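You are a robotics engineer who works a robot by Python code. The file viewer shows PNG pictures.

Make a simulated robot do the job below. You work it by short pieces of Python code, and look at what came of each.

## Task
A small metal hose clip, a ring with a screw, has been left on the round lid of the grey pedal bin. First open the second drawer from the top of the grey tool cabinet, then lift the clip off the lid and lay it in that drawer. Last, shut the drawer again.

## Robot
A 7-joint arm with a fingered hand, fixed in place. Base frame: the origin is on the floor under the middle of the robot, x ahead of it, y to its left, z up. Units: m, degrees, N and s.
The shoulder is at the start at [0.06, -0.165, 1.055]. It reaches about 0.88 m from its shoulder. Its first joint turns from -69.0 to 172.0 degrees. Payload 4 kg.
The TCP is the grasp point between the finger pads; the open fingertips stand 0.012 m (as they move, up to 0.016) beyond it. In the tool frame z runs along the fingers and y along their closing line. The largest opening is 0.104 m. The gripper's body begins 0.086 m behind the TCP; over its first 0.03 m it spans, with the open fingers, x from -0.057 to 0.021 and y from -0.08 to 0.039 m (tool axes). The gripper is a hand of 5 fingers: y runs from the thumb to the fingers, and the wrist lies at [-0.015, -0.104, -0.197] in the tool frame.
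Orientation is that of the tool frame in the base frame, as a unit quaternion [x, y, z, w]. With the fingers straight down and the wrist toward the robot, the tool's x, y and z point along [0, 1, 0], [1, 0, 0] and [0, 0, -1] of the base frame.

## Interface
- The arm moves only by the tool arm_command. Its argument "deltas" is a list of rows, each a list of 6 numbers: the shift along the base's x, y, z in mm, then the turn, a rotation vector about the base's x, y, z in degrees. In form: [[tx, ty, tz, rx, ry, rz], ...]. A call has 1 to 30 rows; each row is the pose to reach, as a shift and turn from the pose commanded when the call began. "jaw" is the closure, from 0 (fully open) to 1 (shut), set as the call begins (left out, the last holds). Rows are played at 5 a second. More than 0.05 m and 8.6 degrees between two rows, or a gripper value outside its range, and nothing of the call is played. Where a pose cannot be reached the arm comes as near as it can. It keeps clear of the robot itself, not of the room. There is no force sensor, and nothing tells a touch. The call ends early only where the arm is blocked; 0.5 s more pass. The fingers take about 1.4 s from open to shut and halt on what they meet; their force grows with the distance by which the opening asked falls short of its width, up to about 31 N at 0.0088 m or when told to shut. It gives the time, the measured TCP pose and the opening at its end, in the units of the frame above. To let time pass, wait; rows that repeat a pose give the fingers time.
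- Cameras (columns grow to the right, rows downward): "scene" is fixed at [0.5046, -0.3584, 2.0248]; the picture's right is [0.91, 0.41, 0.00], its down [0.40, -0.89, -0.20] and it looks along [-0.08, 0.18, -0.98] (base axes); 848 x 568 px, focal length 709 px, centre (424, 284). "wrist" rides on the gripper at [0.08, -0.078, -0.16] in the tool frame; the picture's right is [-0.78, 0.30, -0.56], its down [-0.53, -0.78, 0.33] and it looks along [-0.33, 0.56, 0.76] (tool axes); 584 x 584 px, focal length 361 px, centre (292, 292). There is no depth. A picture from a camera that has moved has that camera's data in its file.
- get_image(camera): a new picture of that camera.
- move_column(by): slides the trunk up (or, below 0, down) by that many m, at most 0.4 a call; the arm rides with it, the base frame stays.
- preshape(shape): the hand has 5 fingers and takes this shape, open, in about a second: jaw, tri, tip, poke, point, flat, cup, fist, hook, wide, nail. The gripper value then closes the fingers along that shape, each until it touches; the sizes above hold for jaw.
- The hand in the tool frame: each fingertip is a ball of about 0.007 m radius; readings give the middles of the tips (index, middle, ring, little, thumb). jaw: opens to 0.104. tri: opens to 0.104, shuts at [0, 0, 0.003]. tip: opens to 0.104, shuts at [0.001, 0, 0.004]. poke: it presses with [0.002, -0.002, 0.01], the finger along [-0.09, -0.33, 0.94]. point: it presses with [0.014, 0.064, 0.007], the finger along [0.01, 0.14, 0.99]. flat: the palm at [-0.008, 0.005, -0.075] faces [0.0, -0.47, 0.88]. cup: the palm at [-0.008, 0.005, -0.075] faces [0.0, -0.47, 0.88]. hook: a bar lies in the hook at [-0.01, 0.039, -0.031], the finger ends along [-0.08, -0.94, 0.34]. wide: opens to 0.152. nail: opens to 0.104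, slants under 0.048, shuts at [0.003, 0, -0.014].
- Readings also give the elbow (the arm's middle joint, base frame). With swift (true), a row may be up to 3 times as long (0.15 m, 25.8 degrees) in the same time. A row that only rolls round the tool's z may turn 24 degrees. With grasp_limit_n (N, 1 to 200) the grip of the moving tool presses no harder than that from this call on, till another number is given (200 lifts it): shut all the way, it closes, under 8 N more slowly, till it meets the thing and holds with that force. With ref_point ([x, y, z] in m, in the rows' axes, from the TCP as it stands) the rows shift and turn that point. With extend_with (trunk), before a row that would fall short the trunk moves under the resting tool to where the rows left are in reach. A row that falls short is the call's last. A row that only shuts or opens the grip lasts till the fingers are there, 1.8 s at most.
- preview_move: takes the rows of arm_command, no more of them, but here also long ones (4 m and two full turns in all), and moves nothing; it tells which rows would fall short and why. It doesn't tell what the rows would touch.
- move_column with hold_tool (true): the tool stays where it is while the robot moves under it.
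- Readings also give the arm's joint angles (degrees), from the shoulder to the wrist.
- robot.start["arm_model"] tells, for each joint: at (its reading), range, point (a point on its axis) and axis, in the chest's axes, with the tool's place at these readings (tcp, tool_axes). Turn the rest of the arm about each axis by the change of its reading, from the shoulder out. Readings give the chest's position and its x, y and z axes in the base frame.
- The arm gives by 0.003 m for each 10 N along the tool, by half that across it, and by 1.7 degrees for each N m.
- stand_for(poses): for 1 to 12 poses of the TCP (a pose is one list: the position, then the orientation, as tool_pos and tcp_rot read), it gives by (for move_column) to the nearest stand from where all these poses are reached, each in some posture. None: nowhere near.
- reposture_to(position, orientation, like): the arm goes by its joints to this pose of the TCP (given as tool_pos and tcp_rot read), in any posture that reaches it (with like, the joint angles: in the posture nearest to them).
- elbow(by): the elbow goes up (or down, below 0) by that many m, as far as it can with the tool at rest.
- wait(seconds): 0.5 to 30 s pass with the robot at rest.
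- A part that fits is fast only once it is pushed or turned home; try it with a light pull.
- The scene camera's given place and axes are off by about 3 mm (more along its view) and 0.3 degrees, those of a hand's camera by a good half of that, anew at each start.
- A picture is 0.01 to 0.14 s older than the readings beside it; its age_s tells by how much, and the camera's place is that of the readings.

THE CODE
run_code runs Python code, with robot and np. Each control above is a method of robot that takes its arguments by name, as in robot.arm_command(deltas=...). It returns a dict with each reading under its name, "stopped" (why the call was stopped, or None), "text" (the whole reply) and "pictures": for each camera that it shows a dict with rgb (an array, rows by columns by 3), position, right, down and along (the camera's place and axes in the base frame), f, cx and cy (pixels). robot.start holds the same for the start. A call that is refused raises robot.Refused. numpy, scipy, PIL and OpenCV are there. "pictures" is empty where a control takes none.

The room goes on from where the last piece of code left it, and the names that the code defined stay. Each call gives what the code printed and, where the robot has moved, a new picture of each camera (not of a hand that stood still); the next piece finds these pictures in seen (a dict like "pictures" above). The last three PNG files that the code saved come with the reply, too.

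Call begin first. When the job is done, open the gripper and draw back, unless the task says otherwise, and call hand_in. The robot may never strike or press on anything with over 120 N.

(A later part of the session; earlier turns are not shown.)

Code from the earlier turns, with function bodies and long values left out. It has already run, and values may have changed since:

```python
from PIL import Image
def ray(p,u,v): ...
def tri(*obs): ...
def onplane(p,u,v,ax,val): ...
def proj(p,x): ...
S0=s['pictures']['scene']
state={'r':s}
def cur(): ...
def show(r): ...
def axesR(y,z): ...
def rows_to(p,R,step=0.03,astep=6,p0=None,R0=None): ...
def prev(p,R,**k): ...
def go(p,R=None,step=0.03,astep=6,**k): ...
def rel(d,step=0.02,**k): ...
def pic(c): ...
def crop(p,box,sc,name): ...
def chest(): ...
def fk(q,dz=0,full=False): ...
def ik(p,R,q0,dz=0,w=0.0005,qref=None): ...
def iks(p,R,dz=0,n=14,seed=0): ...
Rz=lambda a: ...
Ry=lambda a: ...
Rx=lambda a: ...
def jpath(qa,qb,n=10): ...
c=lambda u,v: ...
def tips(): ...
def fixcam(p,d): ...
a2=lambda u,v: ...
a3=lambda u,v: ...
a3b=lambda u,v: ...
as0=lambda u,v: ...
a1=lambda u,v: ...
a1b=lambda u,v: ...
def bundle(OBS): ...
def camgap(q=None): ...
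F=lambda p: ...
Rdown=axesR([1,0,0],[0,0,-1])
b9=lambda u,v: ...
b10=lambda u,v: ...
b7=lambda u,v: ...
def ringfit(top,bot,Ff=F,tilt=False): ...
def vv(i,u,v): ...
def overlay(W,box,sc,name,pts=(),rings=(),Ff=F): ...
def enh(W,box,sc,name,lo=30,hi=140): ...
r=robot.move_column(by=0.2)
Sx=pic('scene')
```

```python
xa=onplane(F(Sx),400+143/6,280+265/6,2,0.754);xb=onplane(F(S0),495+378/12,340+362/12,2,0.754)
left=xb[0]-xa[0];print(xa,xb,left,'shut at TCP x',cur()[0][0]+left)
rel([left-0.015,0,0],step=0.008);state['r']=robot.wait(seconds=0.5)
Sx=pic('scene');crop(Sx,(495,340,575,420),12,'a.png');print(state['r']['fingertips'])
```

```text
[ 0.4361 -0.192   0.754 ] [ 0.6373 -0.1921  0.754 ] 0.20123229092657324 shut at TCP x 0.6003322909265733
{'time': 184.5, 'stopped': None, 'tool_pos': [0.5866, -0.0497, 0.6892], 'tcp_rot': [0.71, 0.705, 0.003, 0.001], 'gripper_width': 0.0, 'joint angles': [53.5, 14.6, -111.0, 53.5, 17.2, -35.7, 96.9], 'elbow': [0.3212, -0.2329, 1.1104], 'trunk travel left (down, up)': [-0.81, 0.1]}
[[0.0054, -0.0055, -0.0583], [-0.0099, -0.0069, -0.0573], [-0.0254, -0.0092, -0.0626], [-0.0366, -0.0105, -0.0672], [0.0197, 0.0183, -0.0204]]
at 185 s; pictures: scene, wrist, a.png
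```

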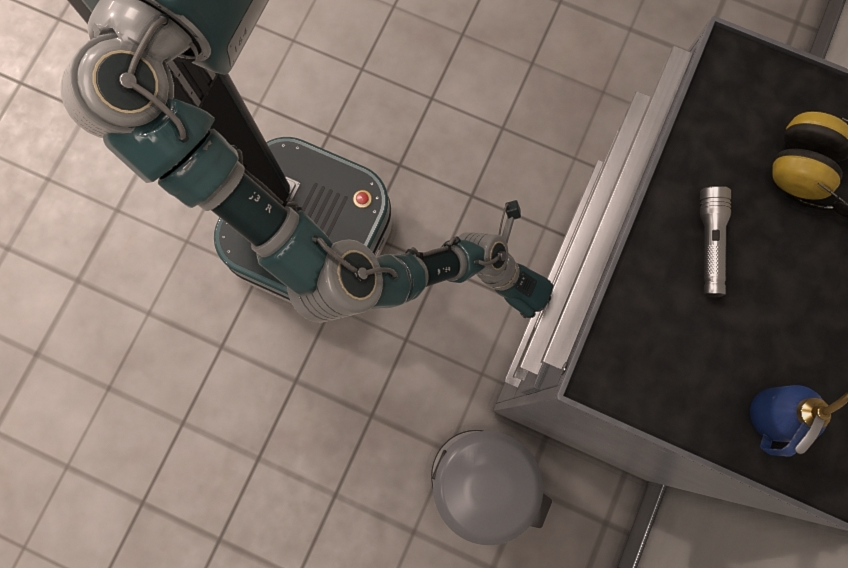

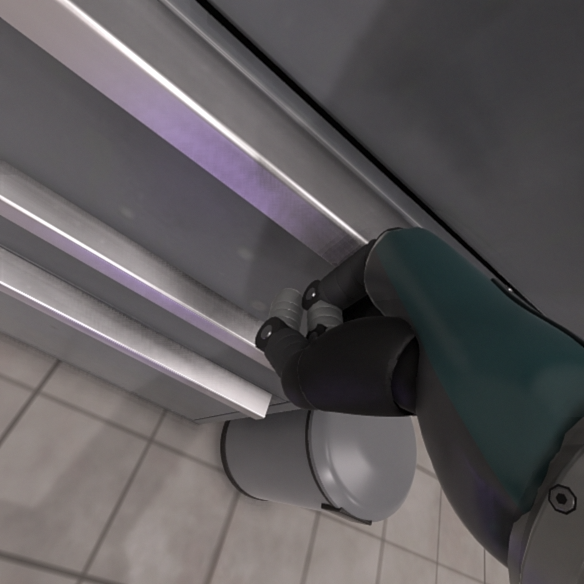

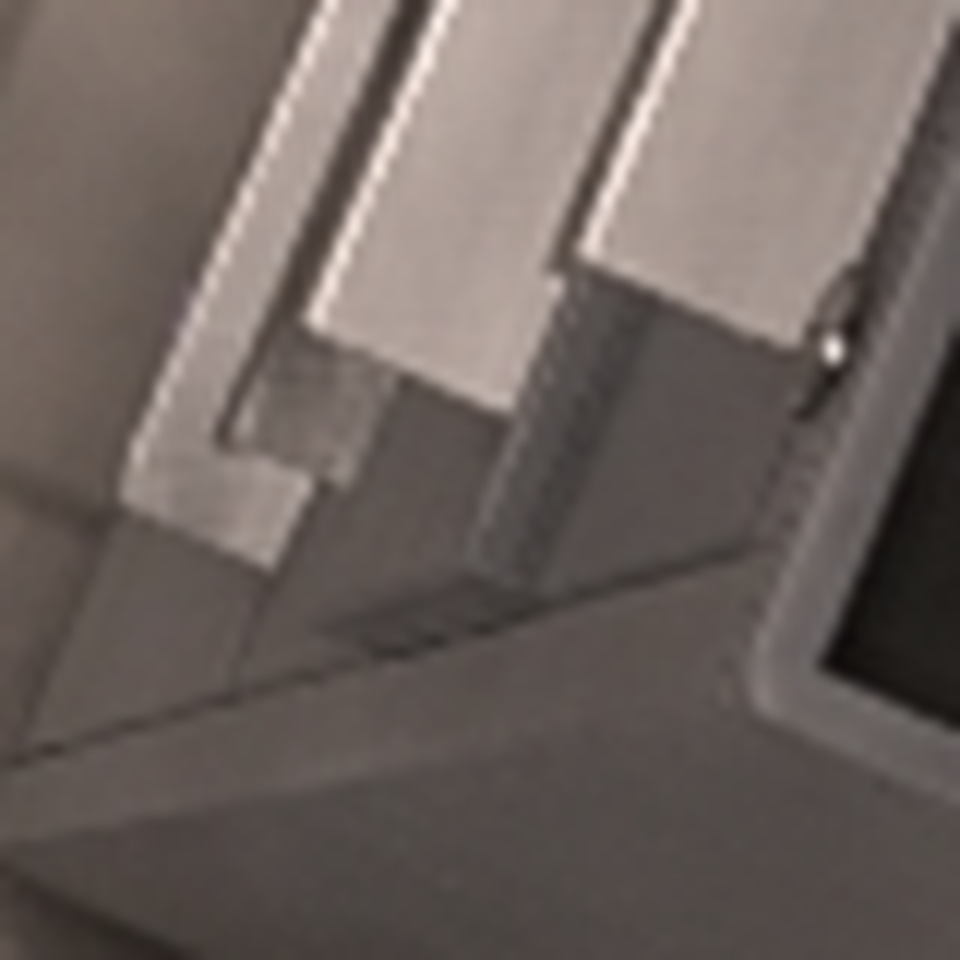

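```python
def gap():
    Sx=pic('scene');return Sx
rel([0.011,0,0],step=0.002)
ims=[]
for i in range(3):
    r=robot.arm_command(deltas=[[2,0,0,0,0,0]]*2);state['r']=r;print(r['tool_pos'],r['tcp_rot'],r['stopped'])
    ims.append(pic('scene'))
sheet=Image.new('RGB',(1200,1200))
for i,S in enumerate([S0]+ims):
    sheet.paste(Image.fromarray(S['rgb']).crop((510,350,560,400)).resize((600,600),Image.LANCZOS),(600*(i%2),600*(i//2)))
sheet.save('a.png')
```

```text
{'time': 187.1, 'stopped': None, 'tool_pos': [0.5968, -0.051, 0.6889], 'tcp_rot': [0.71, 0.705, 0.001, 0.0], 'gripper_width': 0.0, 'joint angles': [53.8, 13.3, -110.9, 50.3, 19.8, -33.8, 94.4], 'elbow': [0.3291, -0.225, 1.1112], 'trunk travel left (down, up)': [-0.81, 0.1]}
[0.5981, -0.0497, 0.6898] [0.709, 0.705, 0.003, -0.001] None
[0.5986, -0.0497, 0.6891] [0.71, 0.704, 0.004, 0.002] None
[0.5999, -0.05, 0.6893] [0.711, 0.703, 0.007, 0.005] None
at 189 s; pictures: scene, wrist, a.png
```

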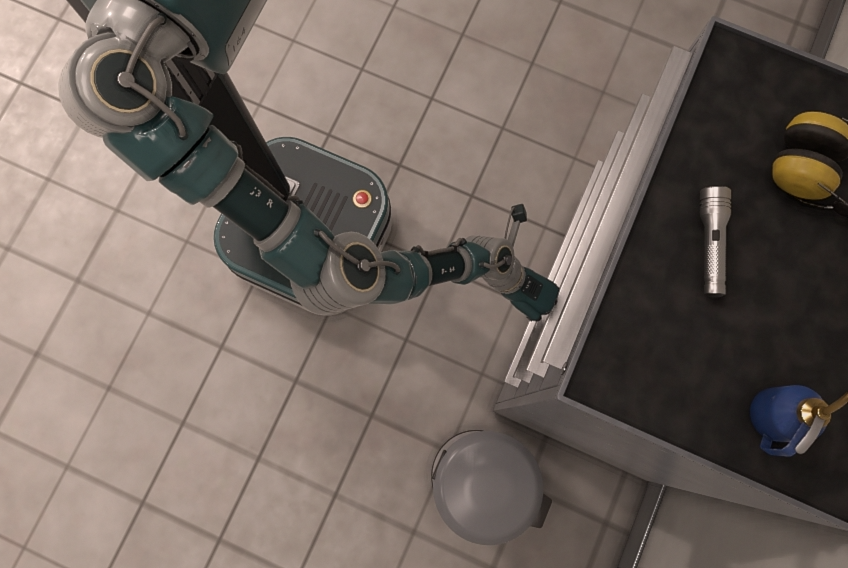

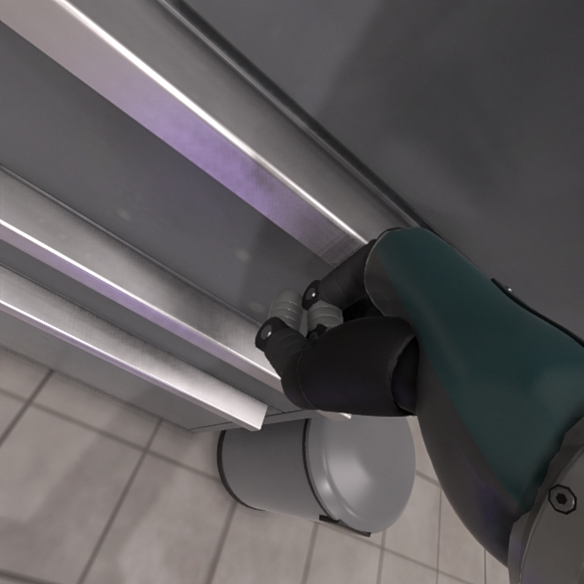

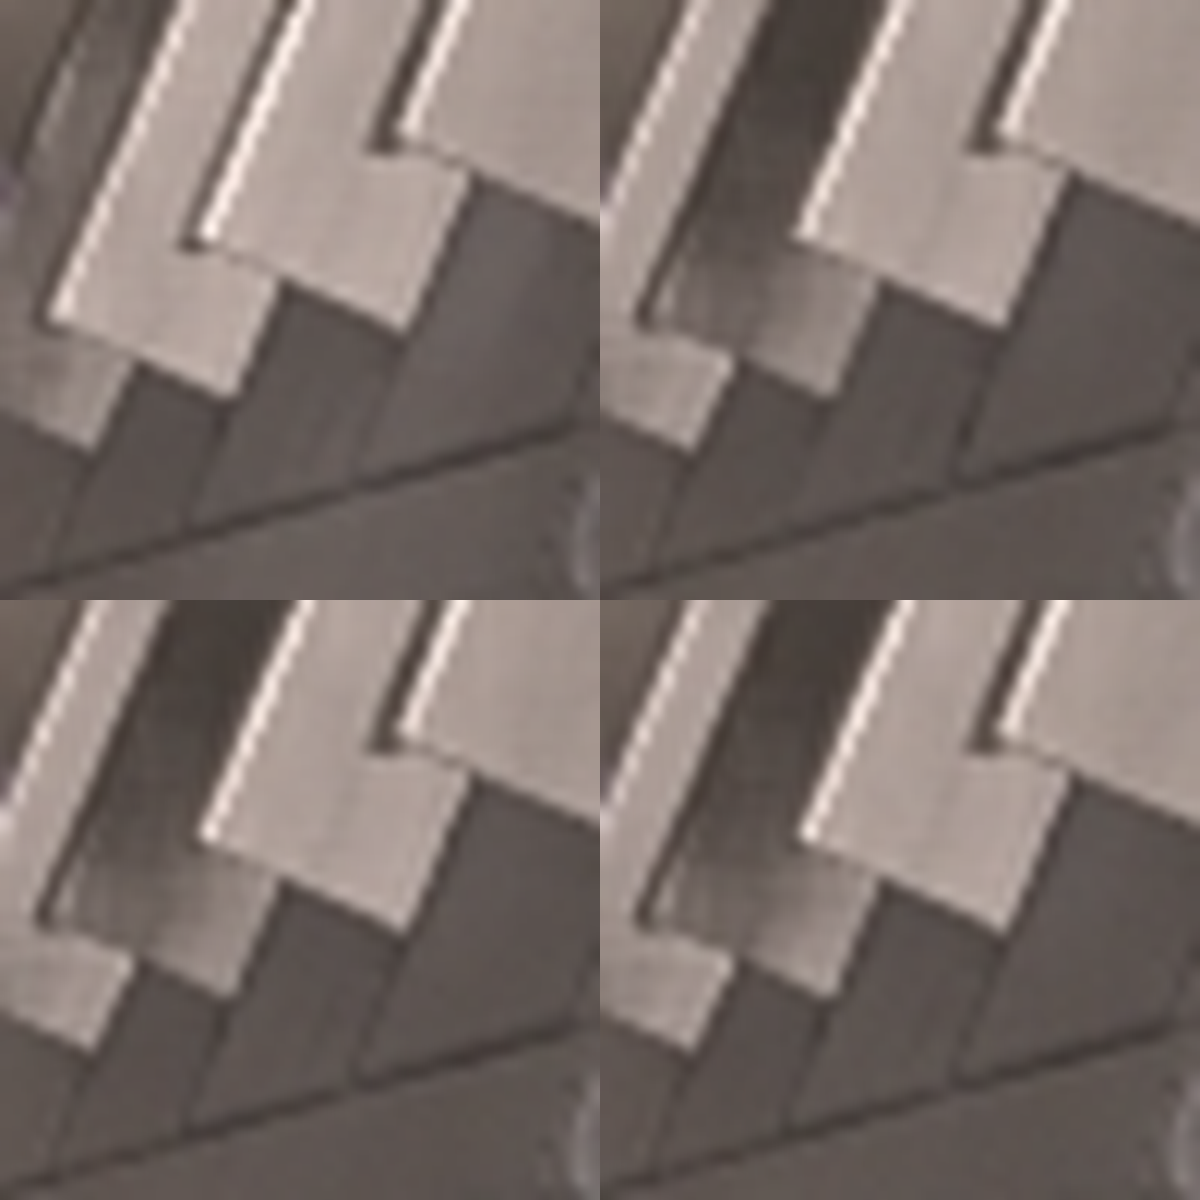

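```python
rel([-0.03,0,0],step=0.006)
go([0.43,-0.03,0.80],Rdown,step=0.02)
r=robot.preshape(shape='jaw');r=robot.arm_command(deltas=[[0]*6]*2,jaw=0.0,grasp_limit_n=200)
r=robot.wait(seconds=3);show(r)
Se=pic('scene')
sheet=Image.new('RGB',(1200,600))
for i,S in enumerate([S0,Se]):
    sheet.paste(Image.fromarray(S['rgb']).crop((510,350,560,400)).resize((600,600),Image.LANCZOS),(600*i,0))
sheet.save('a.png')
d=np.abs(Se['rgb'].astype(int)-S0['rgb'].astype(int)).max(2);Image.fromarray(np.clip(d*4,0,255).astype(np.uint8)).save('b.png')
```

```text
{'time': 190.3, 'stopped': None, 'tool_pos': [0.5732, -0.0498, 0.6887], 'tcp_rot': [0.71, 0.705, 0.001, -0.001], 'gripper_width': 0.0, 'joint angles': [53.4, 16.1, -111.5, 57.3, 15.6, -37.7, 98.8], 'elbow': [0.3211, -0.2417, 1.1133], 'trunk travel left (down, up)': [-0.81, 0.1]}
{'time': 192.8, 'stopped': None, 'tool_pos': [0.4309, -0.0309, 0.8007], 'tcp_rot': [0.707, 0.707, 0.001, 0.0], 'gripper_width': 0.0, 'joint angles': [57.6, 31.6, -112.3, 106.2, 8.2, -70.0, 106.3], 'elbow': [0.3099, -0.3263, 1.1472], 'trunk travel left (down, up)': [-0.81, 0.1]}
{'time': 197.3, 'stopped': None, 'tool_pos': [0.4309, -0.0312, 0.8009], 'tcp_rot': [0.707, 0.707, 0.0, 0.003], 'gripper_width': 0.0975, 'joint angles': [57.6, 31.4, -112.3, 106.1, 8.2, -70.5, 106.1], 'elbow': [0.3104, -0.3241, 1.1484], 'trunk travel left (down, up)': [-0.81, 0.1]}
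at 197 s; pictures: scene, wrist, a.png, b.png
```

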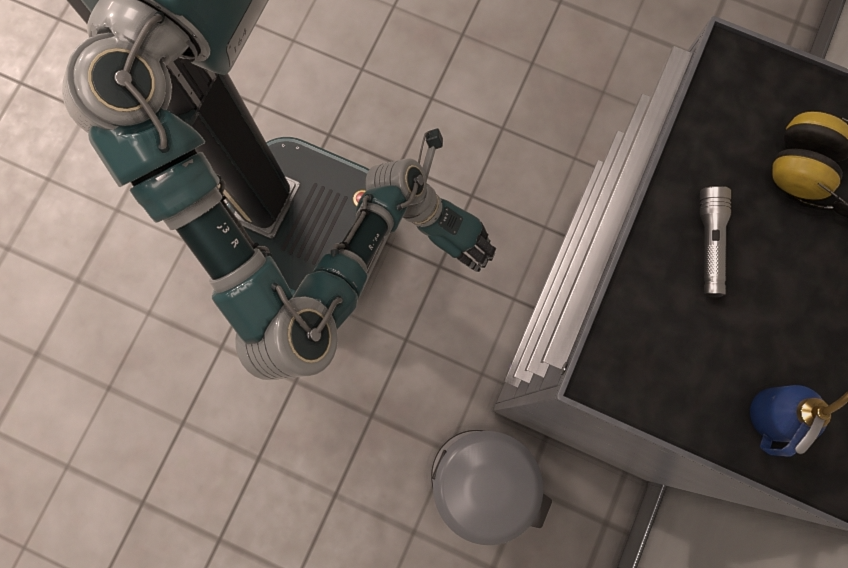

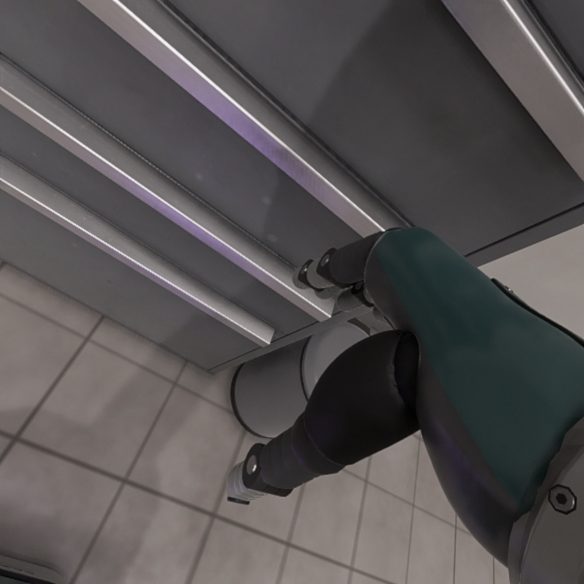

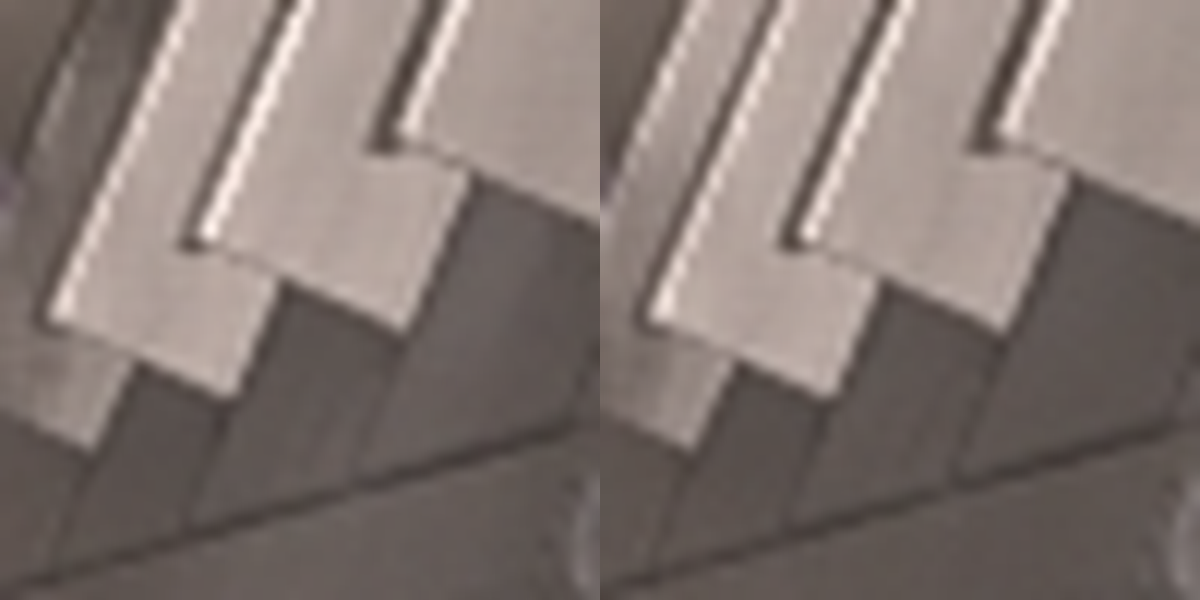

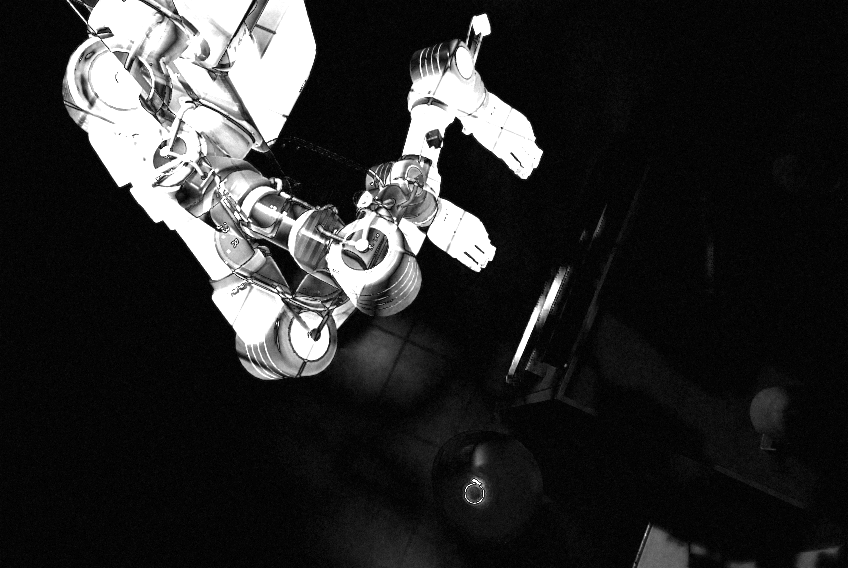

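Request:
hand_in()

```text
Handed in.
```

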